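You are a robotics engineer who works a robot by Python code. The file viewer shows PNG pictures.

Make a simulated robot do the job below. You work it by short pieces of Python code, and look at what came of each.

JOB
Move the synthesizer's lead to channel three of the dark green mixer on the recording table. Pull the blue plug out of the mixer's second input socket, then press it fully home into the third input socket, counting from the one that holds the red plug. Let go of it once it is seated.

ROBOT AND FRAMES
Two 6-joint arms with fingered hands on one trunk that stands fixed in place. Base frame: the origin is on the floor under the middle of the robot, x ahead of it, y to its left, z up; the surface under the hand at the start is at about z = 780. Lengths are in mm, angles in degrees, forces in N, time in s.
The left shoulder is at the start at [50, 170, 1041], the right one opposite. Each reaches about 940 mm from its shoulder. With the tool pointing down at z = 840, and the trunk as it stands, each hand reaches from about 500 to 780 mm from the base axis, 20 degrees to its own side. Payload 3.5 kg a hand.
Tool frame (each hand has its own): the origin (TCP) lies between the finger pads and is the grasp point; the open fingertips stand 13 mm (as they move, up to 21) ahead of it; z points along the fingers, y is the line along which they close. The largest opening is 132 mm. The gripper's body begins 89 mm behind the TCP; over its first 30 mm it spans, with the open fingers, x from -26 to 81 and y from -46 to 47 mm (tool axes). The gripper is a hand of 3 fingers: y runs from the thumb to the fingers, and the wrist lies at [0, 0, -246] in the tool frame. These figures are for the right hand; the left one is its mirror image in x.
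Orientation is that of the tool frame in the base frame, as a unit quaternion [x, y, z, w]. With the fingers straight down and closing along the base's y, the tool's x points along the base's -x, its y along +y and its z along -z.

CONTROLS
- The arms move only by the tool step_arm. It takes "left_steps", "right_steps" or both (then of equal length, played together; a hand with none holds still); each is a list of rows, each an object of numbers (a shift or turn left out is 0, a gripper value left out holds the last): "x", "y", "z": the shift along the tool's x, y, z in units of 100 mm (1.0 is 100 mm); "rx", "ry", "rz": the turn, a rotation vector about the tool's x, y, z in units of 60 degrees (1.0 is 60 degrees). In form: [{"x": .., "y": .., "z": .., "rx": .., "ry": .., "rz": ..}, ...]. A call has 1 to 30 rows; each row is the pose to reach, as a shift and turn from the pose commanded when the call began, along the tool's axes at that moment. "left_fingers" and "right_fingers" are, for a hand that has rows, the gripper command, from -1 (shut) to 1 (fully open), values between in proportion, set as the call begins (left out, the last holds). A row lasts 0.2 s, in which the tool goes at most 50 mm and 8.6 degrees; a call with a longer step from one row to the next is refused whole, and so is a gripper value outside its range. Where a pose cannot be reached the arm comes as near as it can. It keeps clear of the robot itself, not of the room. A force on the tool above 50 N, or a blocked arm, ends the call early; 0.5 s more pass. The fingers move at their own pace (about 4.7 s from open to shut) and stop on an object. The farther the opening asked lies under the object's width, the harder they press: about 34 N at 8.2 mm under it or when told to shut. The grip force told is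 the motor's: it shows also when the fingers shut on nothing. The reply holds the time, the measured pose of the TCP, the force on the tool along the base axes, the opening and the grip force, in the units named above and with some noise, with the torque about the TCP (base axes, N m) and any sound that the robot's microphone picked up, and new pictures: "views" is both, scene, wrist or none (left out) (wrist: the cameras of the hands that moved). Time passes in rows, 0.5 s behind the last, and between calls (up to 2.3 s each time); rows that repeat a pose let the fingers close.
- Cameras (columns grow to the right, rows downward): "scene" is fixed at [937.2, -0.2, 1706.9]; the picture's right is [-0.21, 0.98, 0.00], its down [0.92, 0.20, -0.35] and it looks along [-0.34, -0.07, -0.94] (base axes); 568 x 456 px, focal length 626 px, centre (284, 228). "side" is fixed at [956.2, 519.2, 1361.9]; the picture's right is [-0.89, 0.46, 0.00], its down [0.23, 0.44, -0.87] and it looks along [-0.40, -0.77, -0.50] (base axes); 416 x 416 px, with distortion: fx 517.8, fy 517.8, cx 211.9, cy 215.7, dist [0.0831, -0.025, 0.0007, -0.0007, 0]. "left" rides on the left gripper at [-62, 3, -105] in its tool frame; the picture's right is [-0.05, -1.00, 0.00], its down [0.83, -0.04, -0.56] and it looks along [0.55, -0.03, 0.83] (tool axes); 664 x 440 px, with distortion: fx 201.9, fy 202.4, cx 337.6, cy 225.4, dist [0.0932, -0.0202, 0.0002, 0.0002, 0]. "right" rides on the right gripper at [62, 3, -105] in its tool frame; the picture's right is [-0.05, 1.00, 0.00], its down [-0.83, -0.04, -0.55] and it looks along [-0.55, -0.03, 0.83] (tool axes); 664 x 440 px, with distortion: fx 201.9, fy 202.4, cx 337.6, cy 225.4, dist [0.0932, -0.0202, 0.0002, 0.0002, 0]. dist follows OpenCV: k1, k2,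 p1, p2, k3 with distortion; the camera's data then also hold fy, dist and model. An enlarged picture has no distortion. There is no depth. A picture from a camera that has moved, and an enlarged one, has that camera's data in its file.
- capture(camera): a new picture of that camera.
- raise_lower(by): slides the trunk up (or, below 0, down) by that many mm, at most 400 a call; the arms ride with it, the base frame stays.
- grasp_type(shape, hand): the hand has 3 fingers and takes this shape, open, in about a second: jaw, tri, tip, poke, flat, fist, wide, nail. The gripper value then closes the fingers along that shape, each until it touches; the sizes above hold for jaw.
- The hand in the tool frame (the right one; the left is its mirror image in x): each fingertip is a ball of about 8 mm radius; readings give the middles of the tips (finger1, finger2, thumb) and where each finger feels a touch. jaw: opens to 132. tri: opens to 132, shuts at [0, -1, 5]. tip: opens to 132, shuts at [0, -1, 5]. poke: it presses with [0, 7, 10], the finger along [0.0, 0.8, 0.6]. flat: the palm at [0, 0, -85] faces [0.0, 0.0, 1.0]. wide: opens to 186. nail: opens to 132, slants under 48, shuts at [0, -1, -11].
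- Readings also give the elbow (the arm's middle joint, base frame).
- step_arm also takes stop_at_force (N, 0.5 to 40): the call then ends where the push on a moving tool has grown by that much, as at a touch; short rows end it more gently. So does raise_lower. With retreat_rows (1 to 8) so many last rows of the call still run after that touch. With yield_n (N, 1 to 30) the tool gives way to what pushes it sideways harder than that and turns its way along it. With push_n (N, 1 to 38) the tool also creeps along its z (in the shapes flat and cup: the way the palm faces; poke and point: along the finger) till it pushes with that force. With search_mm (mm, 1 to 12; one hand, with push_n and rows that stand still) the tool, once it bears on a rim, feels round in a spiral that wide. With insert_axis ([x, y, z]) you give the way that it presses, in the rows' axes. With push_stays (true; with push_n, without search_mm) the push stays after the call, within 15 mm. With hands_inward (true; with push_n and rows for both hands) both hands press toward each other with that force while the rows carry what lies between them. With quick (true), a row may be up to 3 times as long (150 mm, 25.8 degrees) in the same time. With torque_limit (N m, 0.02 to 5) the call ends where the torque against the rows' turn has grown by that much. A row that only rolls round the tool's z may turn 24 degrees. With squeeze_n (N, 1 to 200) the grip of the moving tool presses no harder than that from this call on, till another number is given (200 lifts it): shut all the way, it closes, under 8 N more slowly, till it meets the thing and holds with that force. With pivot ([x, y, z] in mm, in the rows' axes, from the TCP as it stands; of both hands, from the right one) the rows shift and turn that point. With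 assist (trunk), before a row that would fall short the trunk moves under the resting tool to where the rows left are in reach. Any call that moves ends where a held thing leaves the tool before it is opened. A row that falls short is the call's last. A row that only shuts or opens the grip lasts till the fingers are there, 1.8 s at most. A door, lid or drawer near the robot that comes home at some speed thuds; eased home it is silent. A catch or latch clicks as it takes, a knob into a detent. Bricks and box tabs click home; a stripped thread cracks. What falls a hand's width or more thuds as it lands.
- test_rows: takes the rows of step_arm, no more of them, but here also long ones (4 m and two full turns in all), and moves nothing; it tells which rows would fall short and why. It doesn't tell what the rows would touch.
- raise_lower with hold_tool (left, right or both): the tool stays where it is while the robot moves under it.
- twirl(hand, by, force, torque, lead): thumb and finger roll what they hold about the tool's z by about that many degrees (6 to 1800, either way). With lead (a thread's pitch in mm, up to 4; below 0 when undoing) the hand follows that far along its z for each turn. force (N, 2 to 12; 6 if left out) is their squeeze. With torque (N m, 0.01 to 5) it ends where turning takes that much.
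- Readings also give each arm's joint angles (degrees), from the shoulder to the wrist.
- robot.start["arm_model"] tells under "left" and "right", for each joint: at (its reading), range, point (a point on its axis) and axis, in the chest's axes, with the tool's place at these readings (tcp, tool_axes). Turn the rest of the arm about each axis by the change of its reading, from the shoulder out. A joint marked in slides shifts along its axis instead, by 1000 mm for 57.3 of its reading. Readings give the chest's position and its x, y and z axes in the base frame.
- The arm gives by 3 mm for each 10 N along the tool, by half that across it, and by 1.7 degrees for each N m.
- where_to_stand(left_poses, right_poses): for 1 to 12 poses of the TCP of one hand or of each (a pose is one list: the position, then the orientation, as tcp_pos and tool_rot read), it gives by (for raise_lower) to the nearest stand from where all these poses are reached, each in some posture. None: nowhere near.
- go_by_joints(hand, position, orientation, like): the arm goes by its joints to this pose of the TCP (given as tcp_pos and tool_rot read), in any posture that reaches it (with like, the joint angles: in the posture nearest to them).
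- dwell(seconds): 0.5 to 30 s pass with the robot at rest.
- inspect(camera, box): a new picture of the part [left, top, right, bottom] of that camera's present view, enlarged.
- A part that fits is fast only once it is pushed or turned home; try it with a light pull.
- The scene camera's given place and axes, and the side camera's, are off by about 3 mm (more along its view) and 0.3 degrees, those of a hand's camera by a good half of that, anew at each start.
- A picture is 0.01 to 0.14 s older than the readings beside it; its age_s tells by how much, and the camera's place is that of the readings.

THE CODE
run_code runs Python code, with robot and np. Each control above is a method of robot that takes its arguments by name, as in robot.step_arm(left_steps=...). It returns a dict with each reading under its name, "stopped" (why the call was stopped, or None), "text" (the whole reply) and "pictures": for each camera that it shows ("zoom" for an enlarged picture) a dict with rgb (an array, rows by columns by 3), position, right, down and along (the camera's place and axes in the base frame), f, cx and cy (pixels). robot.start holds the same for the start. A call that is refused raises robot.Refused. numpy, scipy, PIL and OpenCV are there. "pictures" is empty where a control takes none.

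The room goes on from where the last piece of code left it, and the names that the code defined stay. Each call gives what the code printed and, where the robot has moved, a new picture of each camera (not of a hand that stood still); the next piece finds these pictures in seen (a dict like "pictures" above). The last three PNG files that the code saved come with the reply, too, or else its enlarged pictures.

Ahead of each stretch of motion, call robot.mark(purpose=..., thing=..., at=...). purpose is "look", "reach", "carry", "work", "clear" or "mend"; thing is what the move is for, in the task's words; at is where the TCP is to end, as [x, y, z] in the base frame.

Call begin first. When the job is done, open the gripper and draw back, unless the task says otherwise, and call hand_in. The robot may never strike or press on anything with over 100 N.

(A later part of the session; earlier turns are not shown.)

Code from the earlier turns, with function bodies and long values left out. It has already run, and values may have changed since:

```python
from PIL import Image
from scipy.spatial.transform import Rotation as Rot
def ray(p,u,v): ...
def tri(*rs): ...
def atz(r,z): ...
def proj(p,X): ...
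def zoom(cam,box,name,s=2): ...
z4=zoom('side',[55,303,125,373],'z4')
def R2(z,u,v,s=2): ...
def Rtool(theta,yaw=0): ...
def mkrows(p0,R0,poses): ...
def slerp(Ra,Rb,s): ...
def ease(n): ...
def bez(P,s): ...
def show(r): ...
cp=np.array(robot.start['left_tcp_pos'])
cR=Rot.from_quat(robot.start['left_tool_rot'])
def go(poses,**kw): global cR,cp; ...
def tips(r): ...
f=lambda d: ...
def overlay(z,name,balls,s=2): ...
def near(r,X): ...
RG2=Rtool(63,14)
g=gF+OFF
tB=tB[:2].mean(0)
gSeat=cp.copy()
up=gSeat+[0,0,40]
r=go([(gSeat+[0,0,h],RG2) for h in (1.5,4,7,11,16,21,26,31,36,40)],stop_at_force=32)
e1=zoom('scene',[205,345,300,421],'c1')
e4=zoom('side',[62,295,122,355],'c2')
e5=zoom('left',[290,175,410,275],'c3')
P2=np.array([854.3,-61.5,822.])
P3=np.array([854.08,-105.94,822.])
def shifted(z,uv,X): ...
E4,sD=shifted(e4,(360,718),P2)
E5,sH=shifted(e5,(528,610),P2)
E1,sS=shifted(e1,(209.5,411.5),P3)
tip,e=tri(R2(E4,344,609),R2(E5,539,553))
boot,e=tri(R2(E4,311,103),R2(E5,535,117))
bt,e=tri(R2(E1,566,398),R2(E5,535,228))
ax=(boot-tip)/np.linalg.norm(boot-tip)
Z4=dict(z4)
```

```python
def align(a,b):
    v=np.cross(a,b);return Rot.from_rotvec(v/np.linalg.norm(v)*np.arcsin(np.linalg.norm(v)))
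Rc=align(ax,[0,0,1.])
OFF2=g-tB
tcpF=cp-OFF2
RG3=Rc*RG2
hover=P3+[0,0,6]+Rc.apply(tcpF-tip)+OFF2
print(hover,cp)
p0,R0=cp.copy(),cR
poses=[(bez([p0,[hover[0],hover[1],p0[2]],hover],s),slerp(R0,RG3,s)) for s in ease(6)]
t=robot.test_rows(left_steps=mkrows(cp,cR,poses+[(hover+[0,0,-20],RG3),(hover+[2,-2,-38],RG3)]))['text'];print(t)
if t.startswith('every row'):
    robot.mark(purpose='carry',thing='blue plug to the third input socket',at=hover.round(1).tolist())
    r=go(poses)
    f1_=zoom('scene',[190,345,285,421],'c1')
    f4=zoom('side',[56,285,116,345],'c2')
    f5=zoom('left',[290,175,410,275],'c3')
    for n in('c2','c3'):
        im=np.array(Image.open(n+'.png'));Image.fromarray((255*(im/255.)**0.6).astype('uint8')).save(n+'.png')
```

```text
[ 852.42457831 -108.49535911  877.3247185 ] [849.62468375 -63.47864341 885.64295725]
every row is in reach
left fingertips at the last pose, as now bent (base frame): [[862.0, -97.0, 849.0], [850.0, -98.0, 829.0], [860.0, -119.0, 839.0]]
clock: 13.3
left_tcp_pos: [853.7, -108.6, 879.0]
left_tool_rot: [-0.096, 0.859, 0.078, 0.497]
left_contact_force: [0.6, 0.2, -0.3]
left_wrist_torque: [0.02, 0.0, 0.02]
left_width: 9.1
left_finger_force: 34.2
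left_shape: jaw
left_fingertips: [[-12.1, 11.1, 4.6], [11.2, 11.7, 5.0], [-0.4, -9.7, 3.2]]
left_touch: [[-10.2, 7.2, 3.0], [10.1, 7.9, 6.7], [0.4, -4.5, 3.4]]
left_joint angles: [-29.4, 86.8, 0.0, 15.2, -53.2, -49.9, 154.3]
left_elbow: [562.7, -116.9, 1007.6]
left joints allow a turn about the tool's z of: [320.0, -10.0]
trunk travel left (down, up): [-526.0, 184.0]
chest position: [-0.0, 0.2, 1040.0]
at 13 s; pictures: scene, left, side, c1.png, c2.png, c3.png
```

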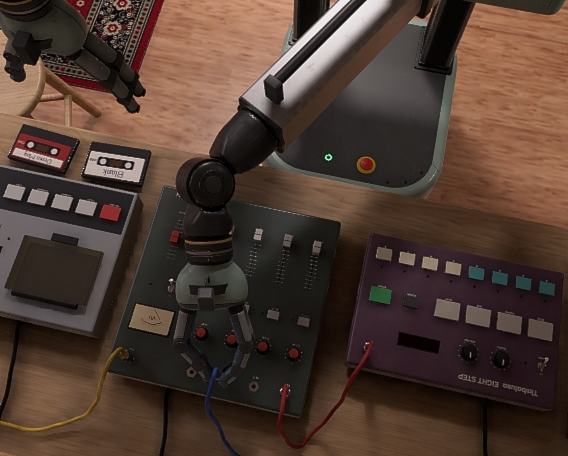

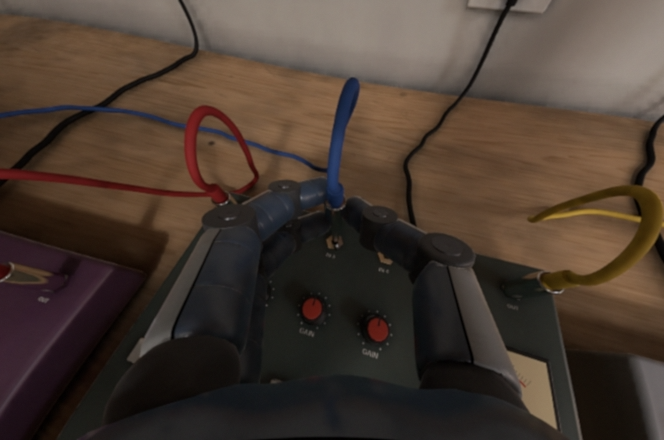

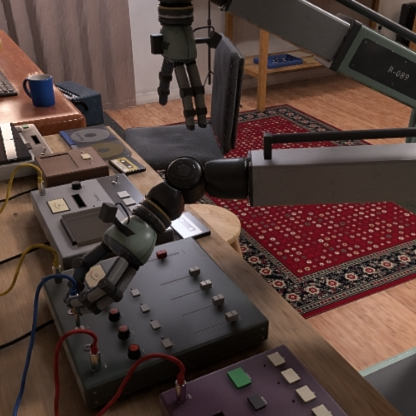

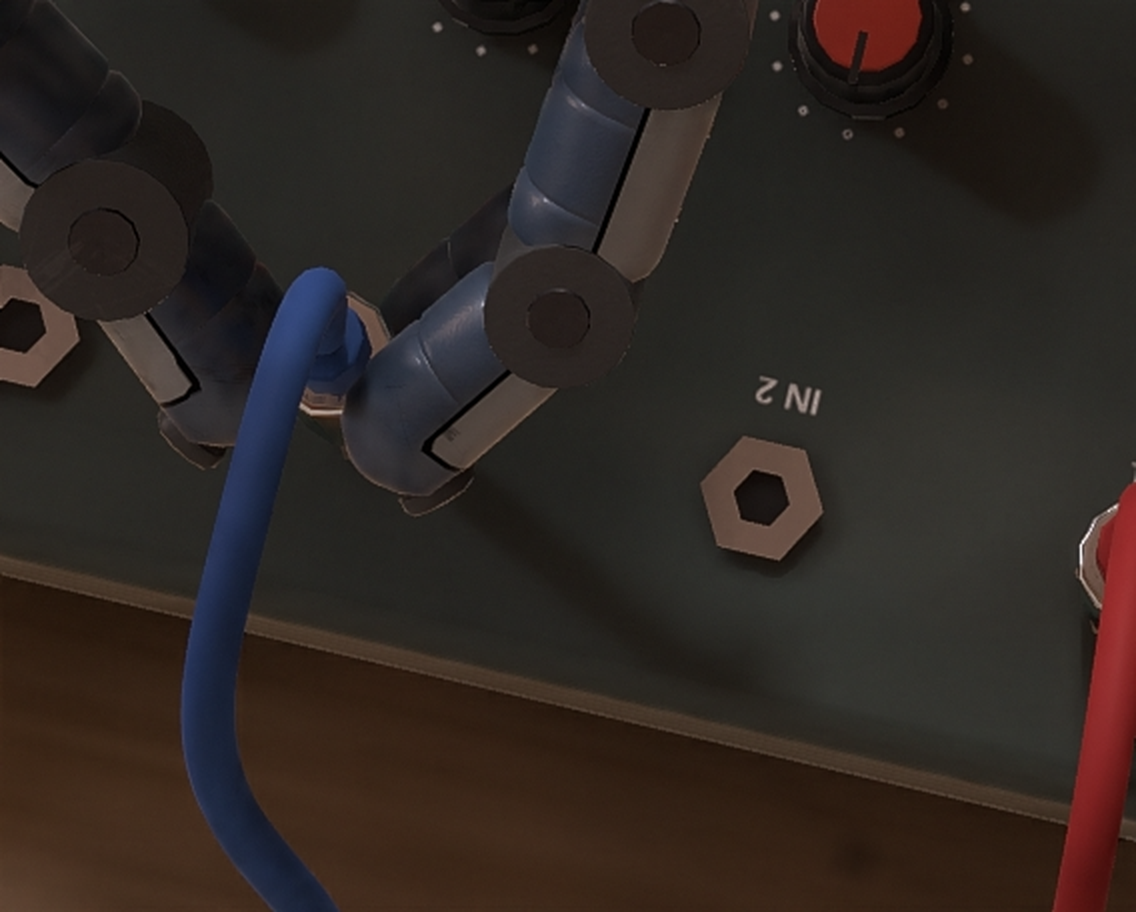

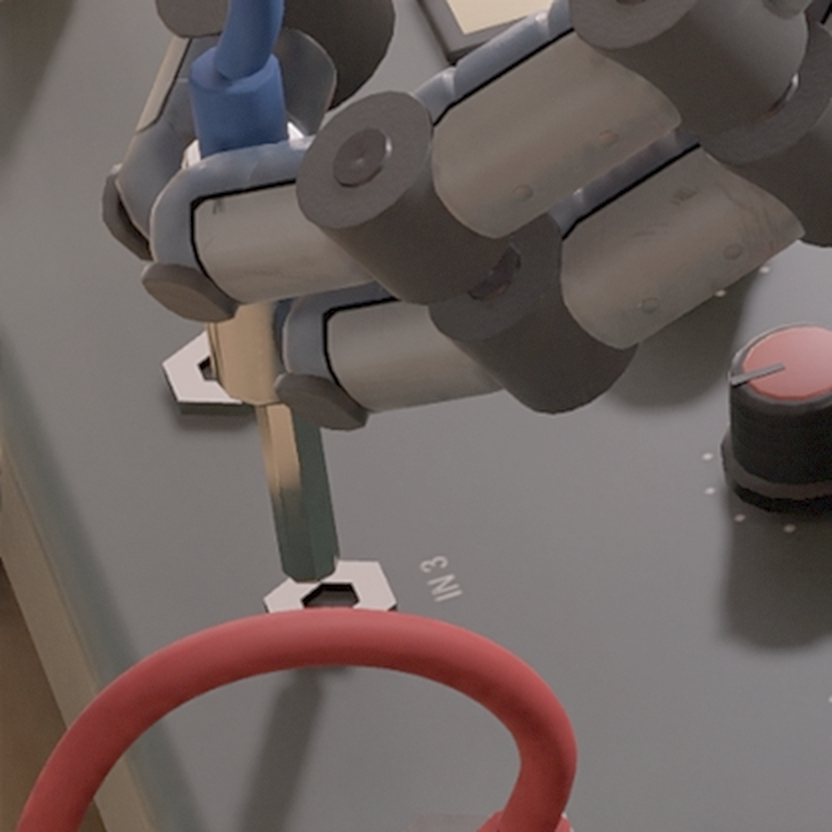

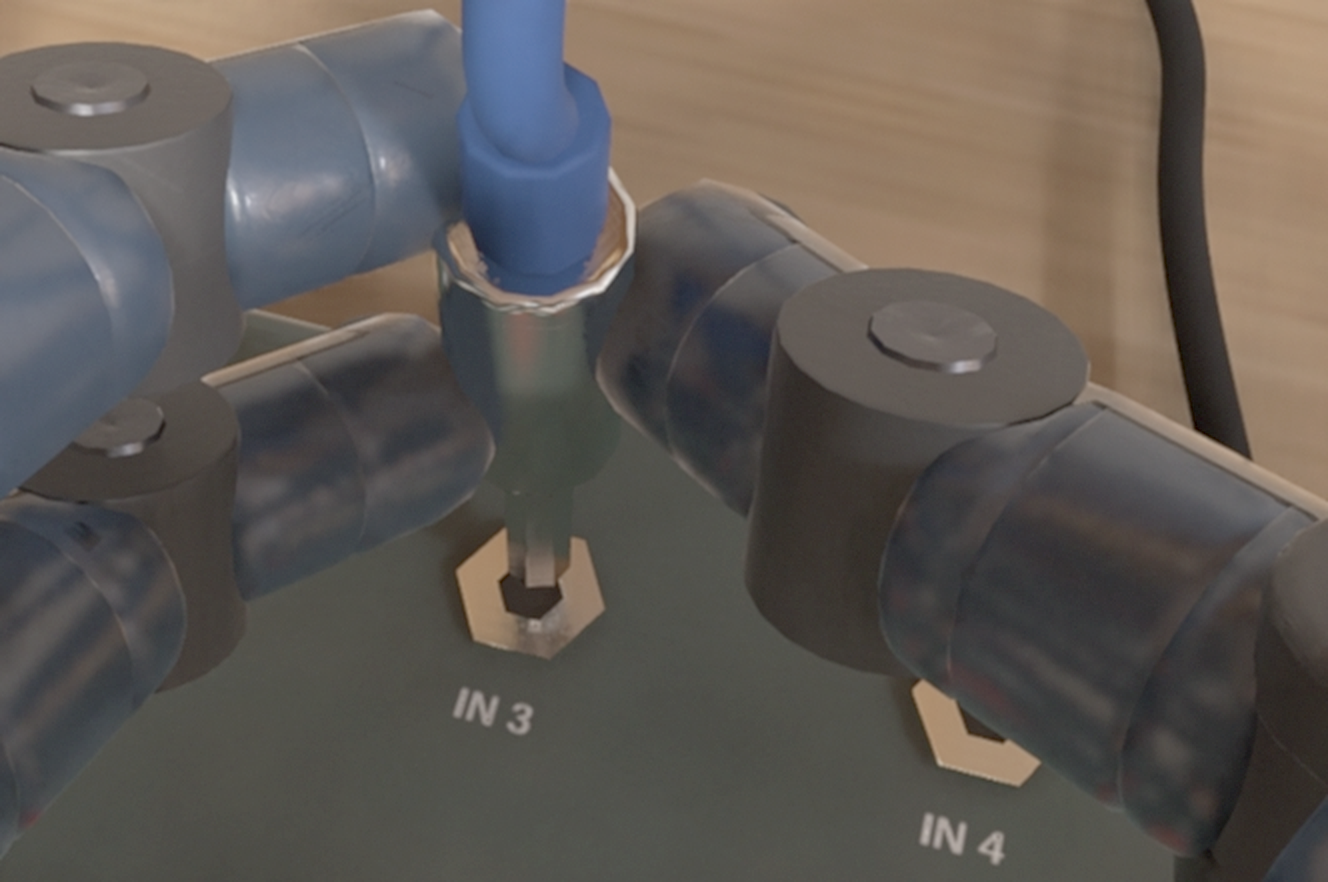

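```python
F4,s4=shifted(f4,(331,602),P3);F5,s5=shifted(f5,(531,590),P3);print(s4,s5)
tip3,e=tri(R2(F4,309,560),R2(F5,539,556));print('tip',tip3-P3,e)
boot3,e=tri(R2(F4,235,68),R2(F5,535,117));print('boot',boot3-P3,e)
F1=dict(f1_);F1['position']=f1_['position']+sS
print('barrel top',tri(R2(F1,333,355),R2(F5,535,228))[0]-P3)
```

```text
[-1.78781809  0.04832389  0.27613985] [-2.90675142  0.26756682 -1.09583103]
tip [ 1.32542988 -0.56460946  6.06220092] [0.17, 0.17]
boot [ 0.92654548 -0.43874062 73.31839981] [0.25, 0.25]
barrel top [ 1.37869452 -0.24368337 60.85848014]
at 13 s; pictures: none, as the robot has not moved
```

```python
h0=cp+[-1.2,0.5,0]
robot.mark(purpose='work',thing='blue plug: press fully home into the third input socket',at=(h0+[0,0,-32]).round(1).tolist())
r=go([(h0+[0,0,-d],RG3) for d in (1.5,3.5,5.5,7.5,10,13)],stop_at_force=6)
print(r['stopped'])
if r['stopped'] is None:
    r=go([(h0+[0,0,-d],RG3) for d in (17,21,25,28,30,31.5,32.5,33.5,34.3,35)],stop_at_force=24)
    print(r['stopped'])
def look3():
    a=zoom('scene',[190,345,285,421],'c1')
    b=zoom('side',[56,295,116,355],'c2')
    c=zoom('left',[290,175,410,275],'c3')
    for n in('c2','c3'):
        im=np.array(Image.open(n+'.png'));Image.fromarray((255*(im/255.)**0.6).astype('uint8')).save(n+'.png')
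    return a,b,c
g1,g4,g5=look3()
```

```text
clock: 14.9
left_tcp_pos: [852.9, -108.6, 865.7]
left_tool_rot: [-0.096, 0.859, 0.078, 0.497]
left_contact_force: [0.5, -0.4, 0.7]
left_wrist_torque: [0.0, 0.03, -0.02]
left_width: 9.1
left_finger_force: 34.0
left_shape: jaw
left_fingertips: [[-12.1, 11.1, 4.6], [11.2, 11.7, 5.0], [-0.4, -9.7, 3.2]]
left_touch: [[-9.9, 6.8, 2.5], [9.6, 6.6, 7.2], [0.8, -4.2, 3.7]]
left_joint angles: [-29.4, 85.7, 0.0, 15.2, -54.0, -49.3, 155.5]
left_elbow: [558.0, -115.7, 996.9]
left joints allow a turn about the tool's z of: [320.0, -10.0]
trunk travel left (down, up): [-526.0, 184.0]
chest position: [-0.0, 0.2, 1040.0]
None
clock: 17.3
left_tcp_pos: [851.8, -108.3, 847.4]
left_tool_rot: [-0.095, 0.86, 0.077, 0.496]
left_contact_force: [1.6, -2.0, 7.1]
left_wrist_torque: [0.0, -0.02, 0.01]
left_width: 9.1
left_finger_force: 33.7
left_shape: jaw
left_fingertips: [[-12.1, 11.1, 4.6], [11.2, 11.7, 5.0], [-0.4, -9.7, 3.2]]
left_touch: [[-10.0, 6.4, 2.7], [9.8, 8.0, 6.6], [0.8, -5.3, 2.8]]
left_joint angles: [-29.3, 84.0, 0.0, 15.3, -54.8, -48.1, 156.9]
left_elbow: [559.4, -116.2, 981.8]
left joints allow a turn about the tool's z of: [330.0, -10.0]
trunk travel left (down, up): [-526.0, 184.0]
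chest position: [-0.4, 0.2, 1040.1]
heard: snap
None
at 17 s; pictures: scene, left, side, c1.png, c2.png, c3.png
```

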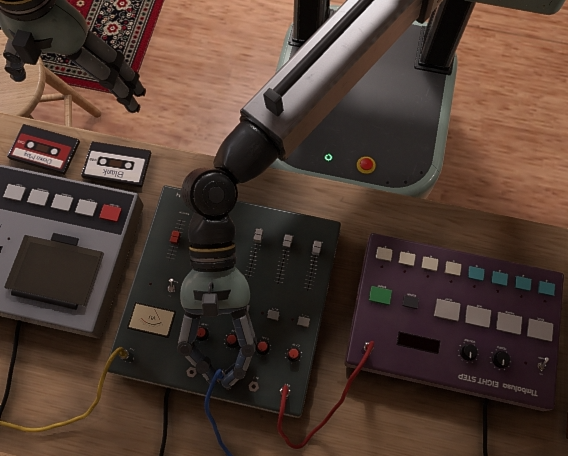

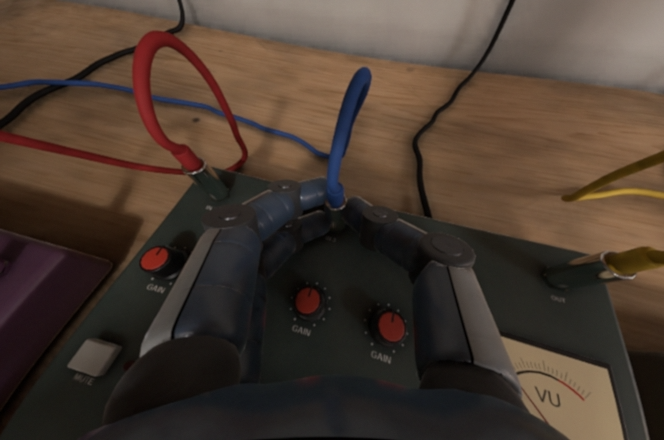

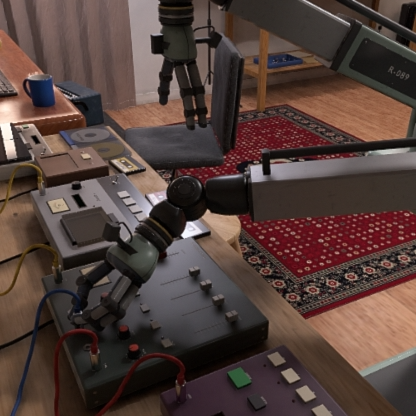

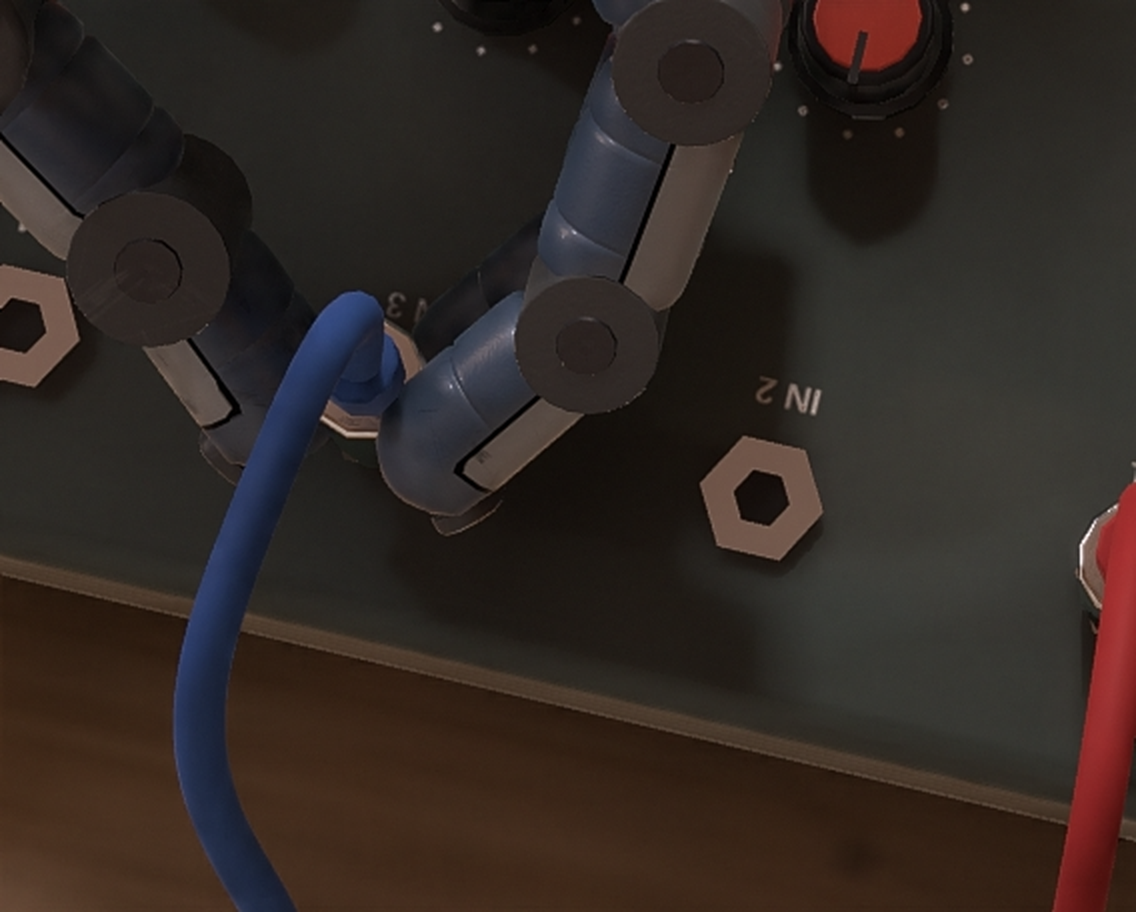

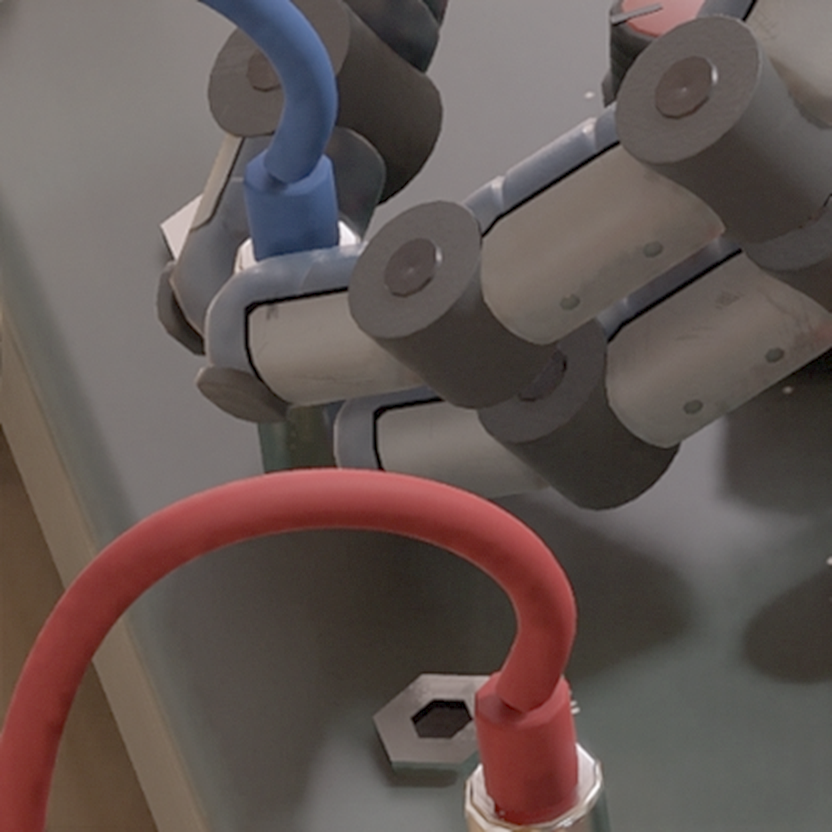

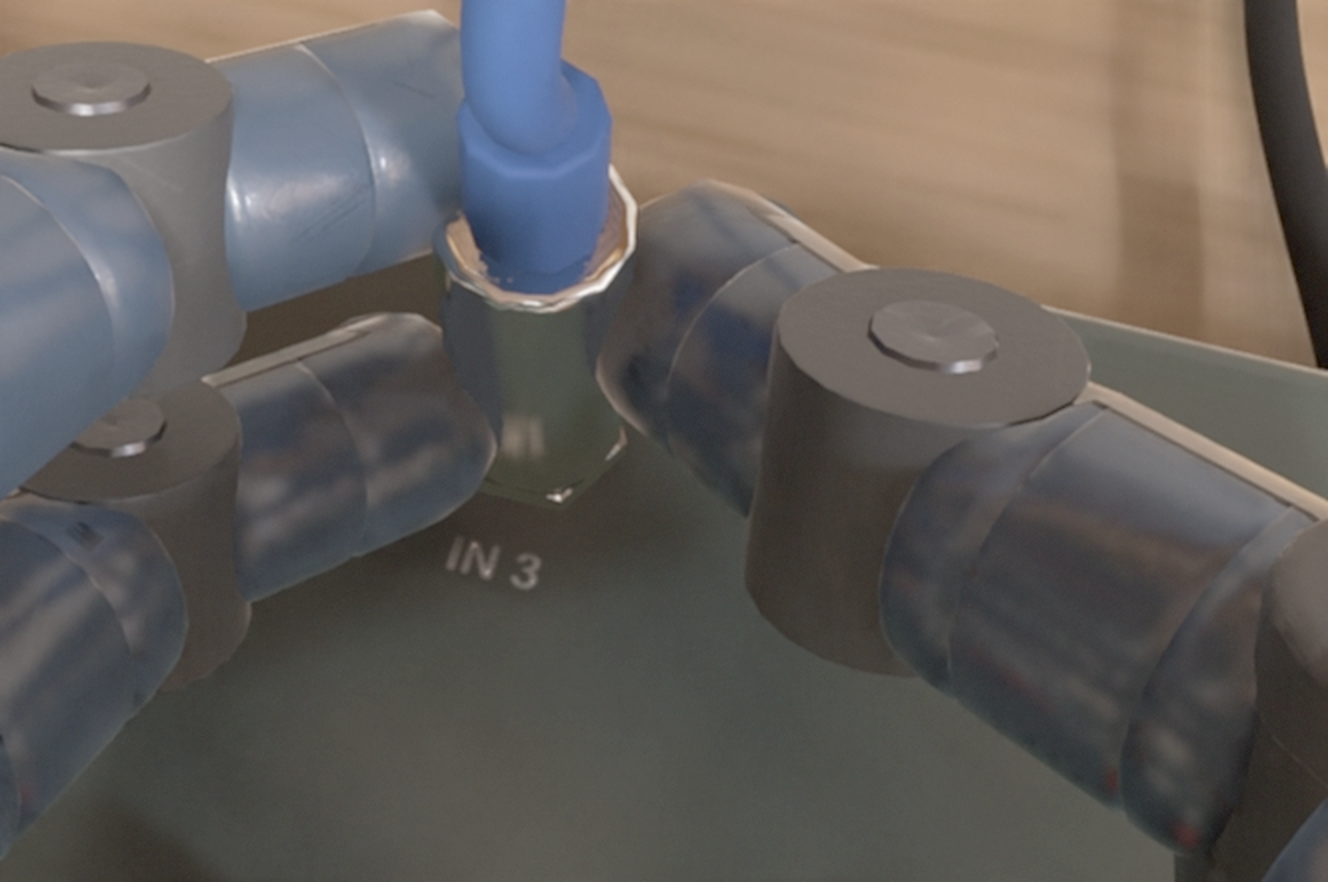

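```python
G4=dict(g4);G4['position']=g4['position']+s4
b=tri(R2(G4,288,172),(P3,np.array([0,0,1.])));print('boot top now',b,'(seated before: 862.5)')
if b[0][2]<863.3:
    robot.mark(purpose='work',thing='blue plug: light pull to check that it holds',at=(h0+[0,0,-30.6]).round(1).tolist())
    r=go([(h0+[0,0,-d],RG3) for d in (33,31.5,30.6,30.6,30.6)])
    g1,g4,g5=look3()
```

```text
boot top now (array([ 853.75273179, -105.8871274 ,  862.68023027]), [0.33, 0.33]) (seated before: 862.5)
clock: 18.4
left_tcp_pos: [852.1, -108.0, 847.8]
left_tool_rot: [-0.095, 0.861, 0.077, 0.494]
left_contact_force: [0.1, -0.8, -1.0]
left_mean force: [0.73, -1.48, -0.93]
left_wrist_torque: [-0.01, 0.05, -0.03]
left_width: 9.1
left_finger_force: 33.9
left_shape: jaw
left_fingertips: [[-12.1, 11.1, 4.6], [11.2, 11.7, 5.0], [0.0, -11.0, 2.8]]
left_touch: [[-9.4, 7.1, 1.1], [10.4, 7.6, 7.4], [0.1, -5.0, 2.4]]
left_joint angles: [-29.2, 84.2, 0.0, 15.3, -54.4, -48.4, 156.5]
left_elbow: [556.8, -115.8, 979.6]
left joints allow a turn about the tool's z of: [330.0, -10.0]
trunk travel left (down, up): [-526.0, 184.0]
chest position: [0.2, 0.1, 1039.9]
at 18 s; pictures: scene, side, c1.png, c2.png, c3.png
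```

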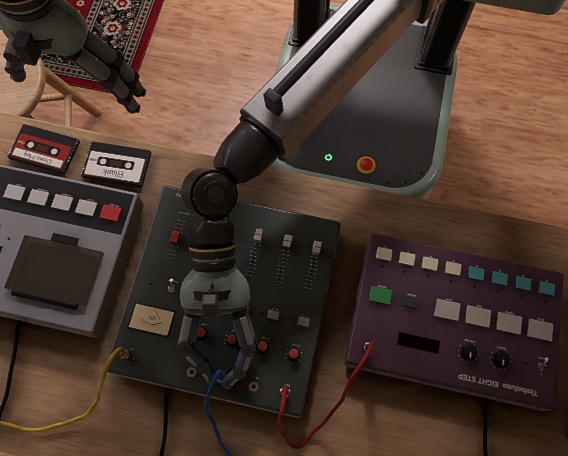

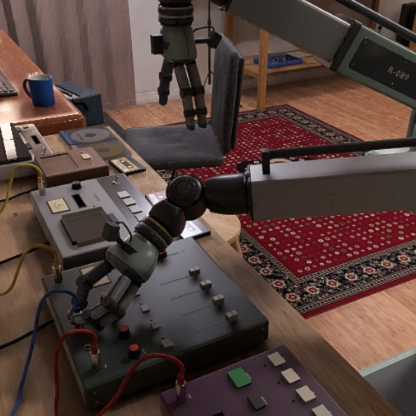

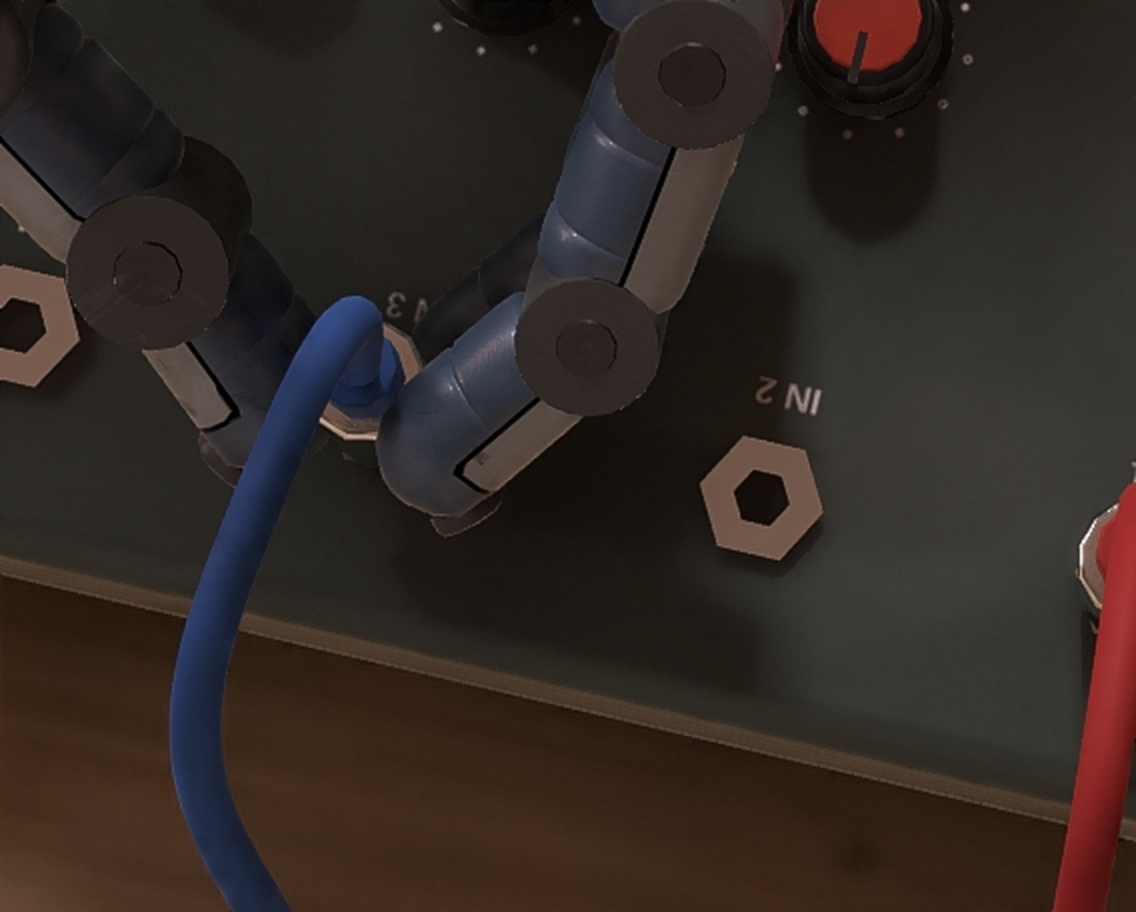

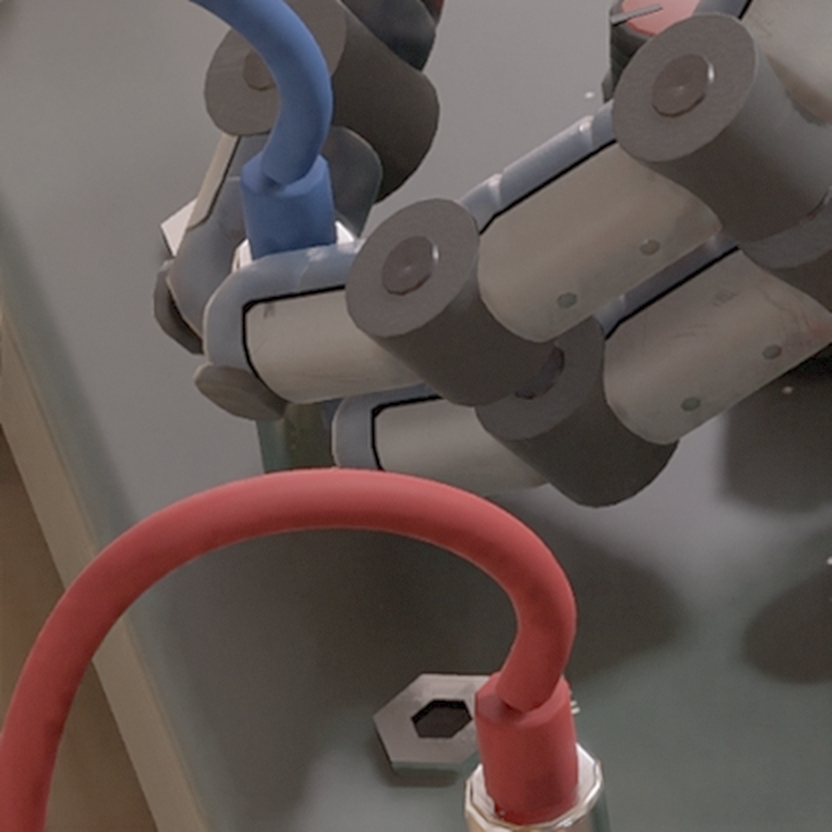

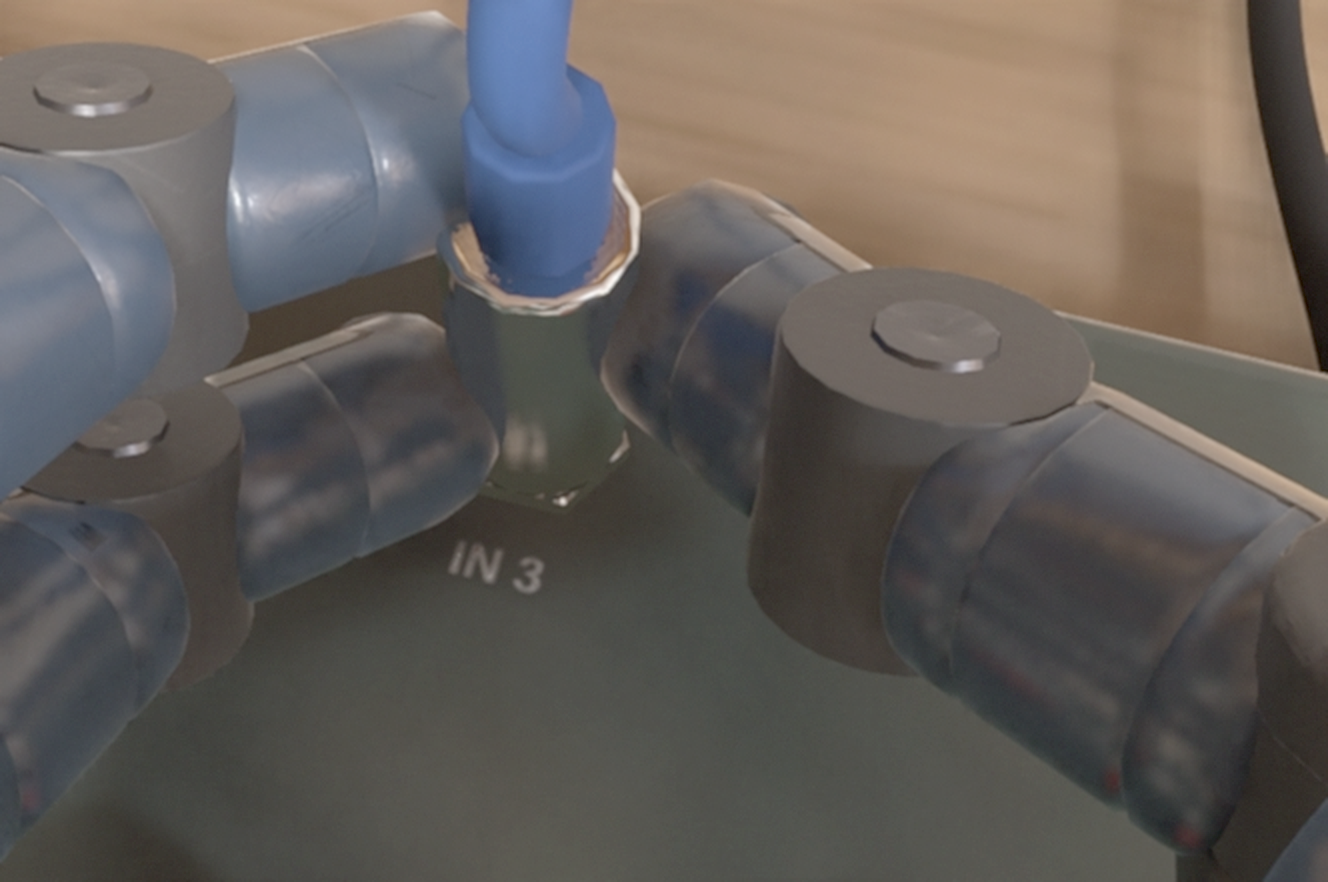

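```python
r=go([(h0+[0,0,-29.3],RG3)]*3)
g1,g4,g5=look3()
```

```text
clock: 19.1
left_tcp_pos: [853.2, -107.0, 847.2]
left_tool_rot: [-0.096, 0.861, 0.078, 0.493]
left_contact_force: [2.1, -2.9, -2.5]
left_mean force: [2.1, -2.95, -4.17]
left_wrist_torque: [-0.03, 0.02, -0.03]
left_width: 8.6
left_finger_force: 34.0
left_shape: jaw
left_fingertips: [[-12.1, 11.1, 4.6], [11.9, 10.8, 4.6], [0.0, -11.0, 2.8]]
left_touch: [[-10.4, 7.0, 2.0], [9.8, 6.8, 6.7], [-0.8, -5.5, 3.0]]
left_joint angles: [-29.2, 84.3, 0.0, 15.2, -54.3, -48.3, 156.4]
left_elbow: [556.8, -115.8, 979.6]
left joints allow a turn about the tool's z of: [330.0, -10.0]
trunk travel left (down, up): [-526.0, 184.0]
chest position: [0.0, -0.7, 1040.5]
at 19 s; pictures: scene, side, c1.png, c2.png, c3.png
```

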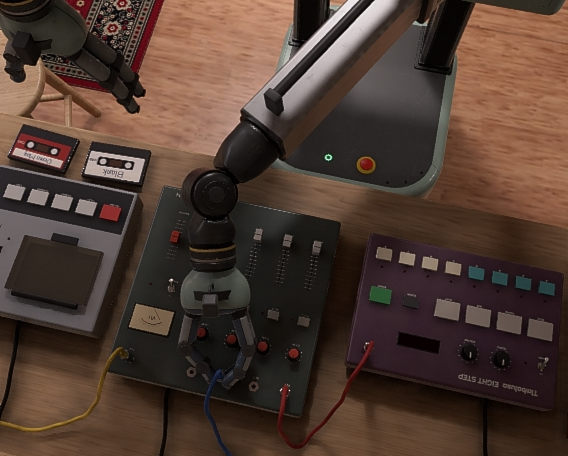

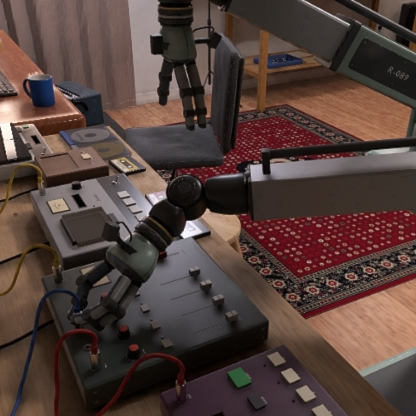

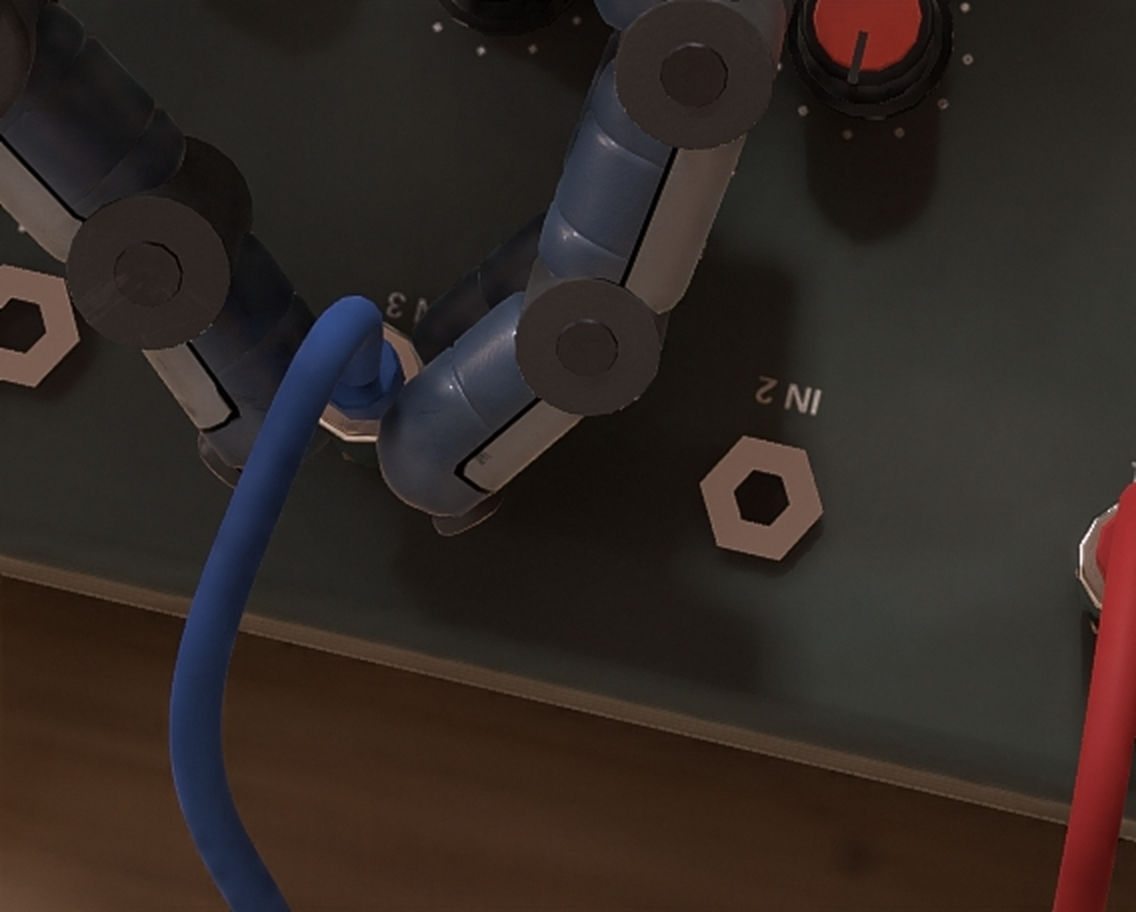

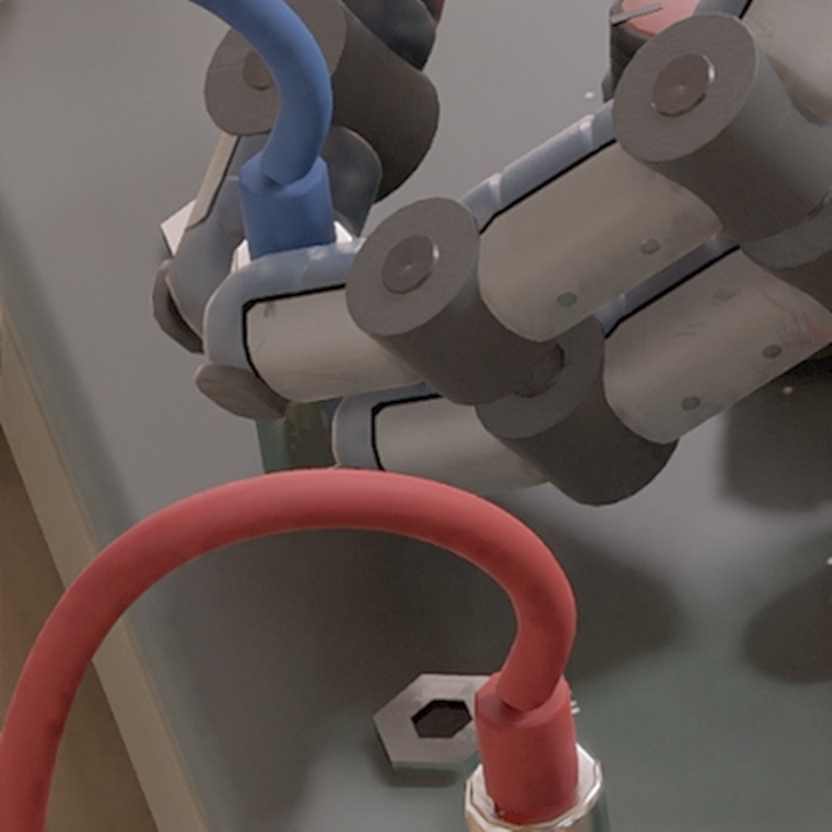

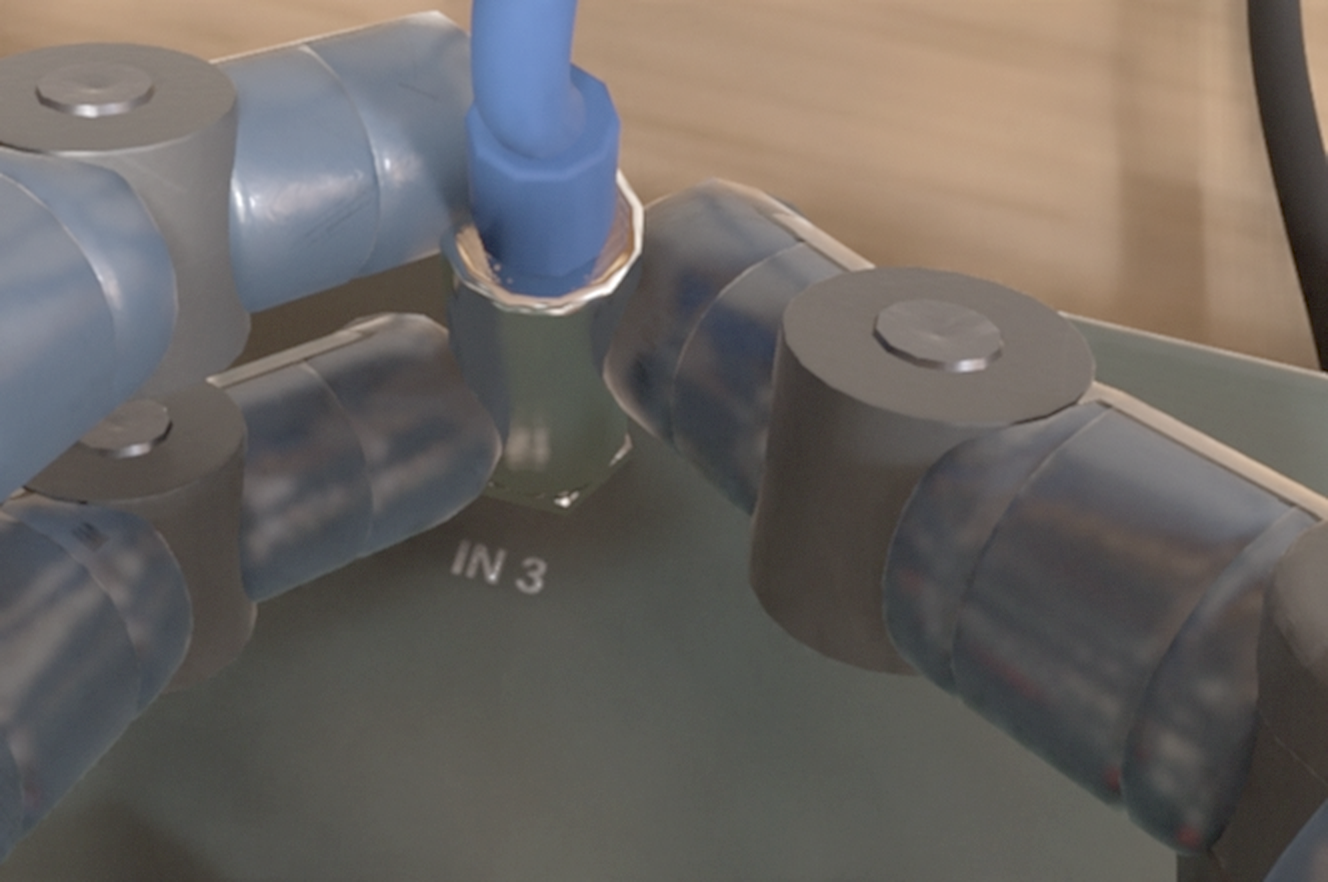

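```python
rel=h0+[0,0,-31.2]
end=np.array([735,-70,975.])
robot.mark(purpose='clear',thing='blue plug',at=end.tolist())
poses=[(rel,RG3)]*3+[(bez([rel,rel+[-45,-11,50],end],s),RG3) for s in ease(11)]
r=go(poses,left_fingers=0.5)
k1=zoom('scene',[100,180,380,456],'c1')
k2=zoom('side',[56,295,116,355],'c2')
k3=zoom('side',[0,200,216,416],'c3')
```

```text
clock: 22.3
left_tcp_pos: [733.7, -69.9, 977.7]
left_tool_rot: [-0.096, 0.861, 0.078, 0.494]
left_contact_force: [0.9, -0.2, 0.7]
left_wrist_torque: [-0.02, 0.01, 0.0]
left_width: 97.8
left_finger_force: 0.1
left_shape: jaw
left_fingertips: [[-11.9, 57.2, 5.1], [12.5, 56.8, 5.5], [0.1, -59.1, 3.7]]
left_joint angles: [-31.8, 96.1, 0.0, 8.4, -48.6, -57.7, 146.9]
left_elbow: [443.9, -73.3, 1091.3]
left joints allow a turn about the tool's z of: [320.0, -20.0]
trunk travel left (down, up): [-526.0, 184.0]
chest position: [-0.4, -0.7, 1040.2]
at 22 s; pictures: scene, left, side, c1.png, c2.png, c3.png
```

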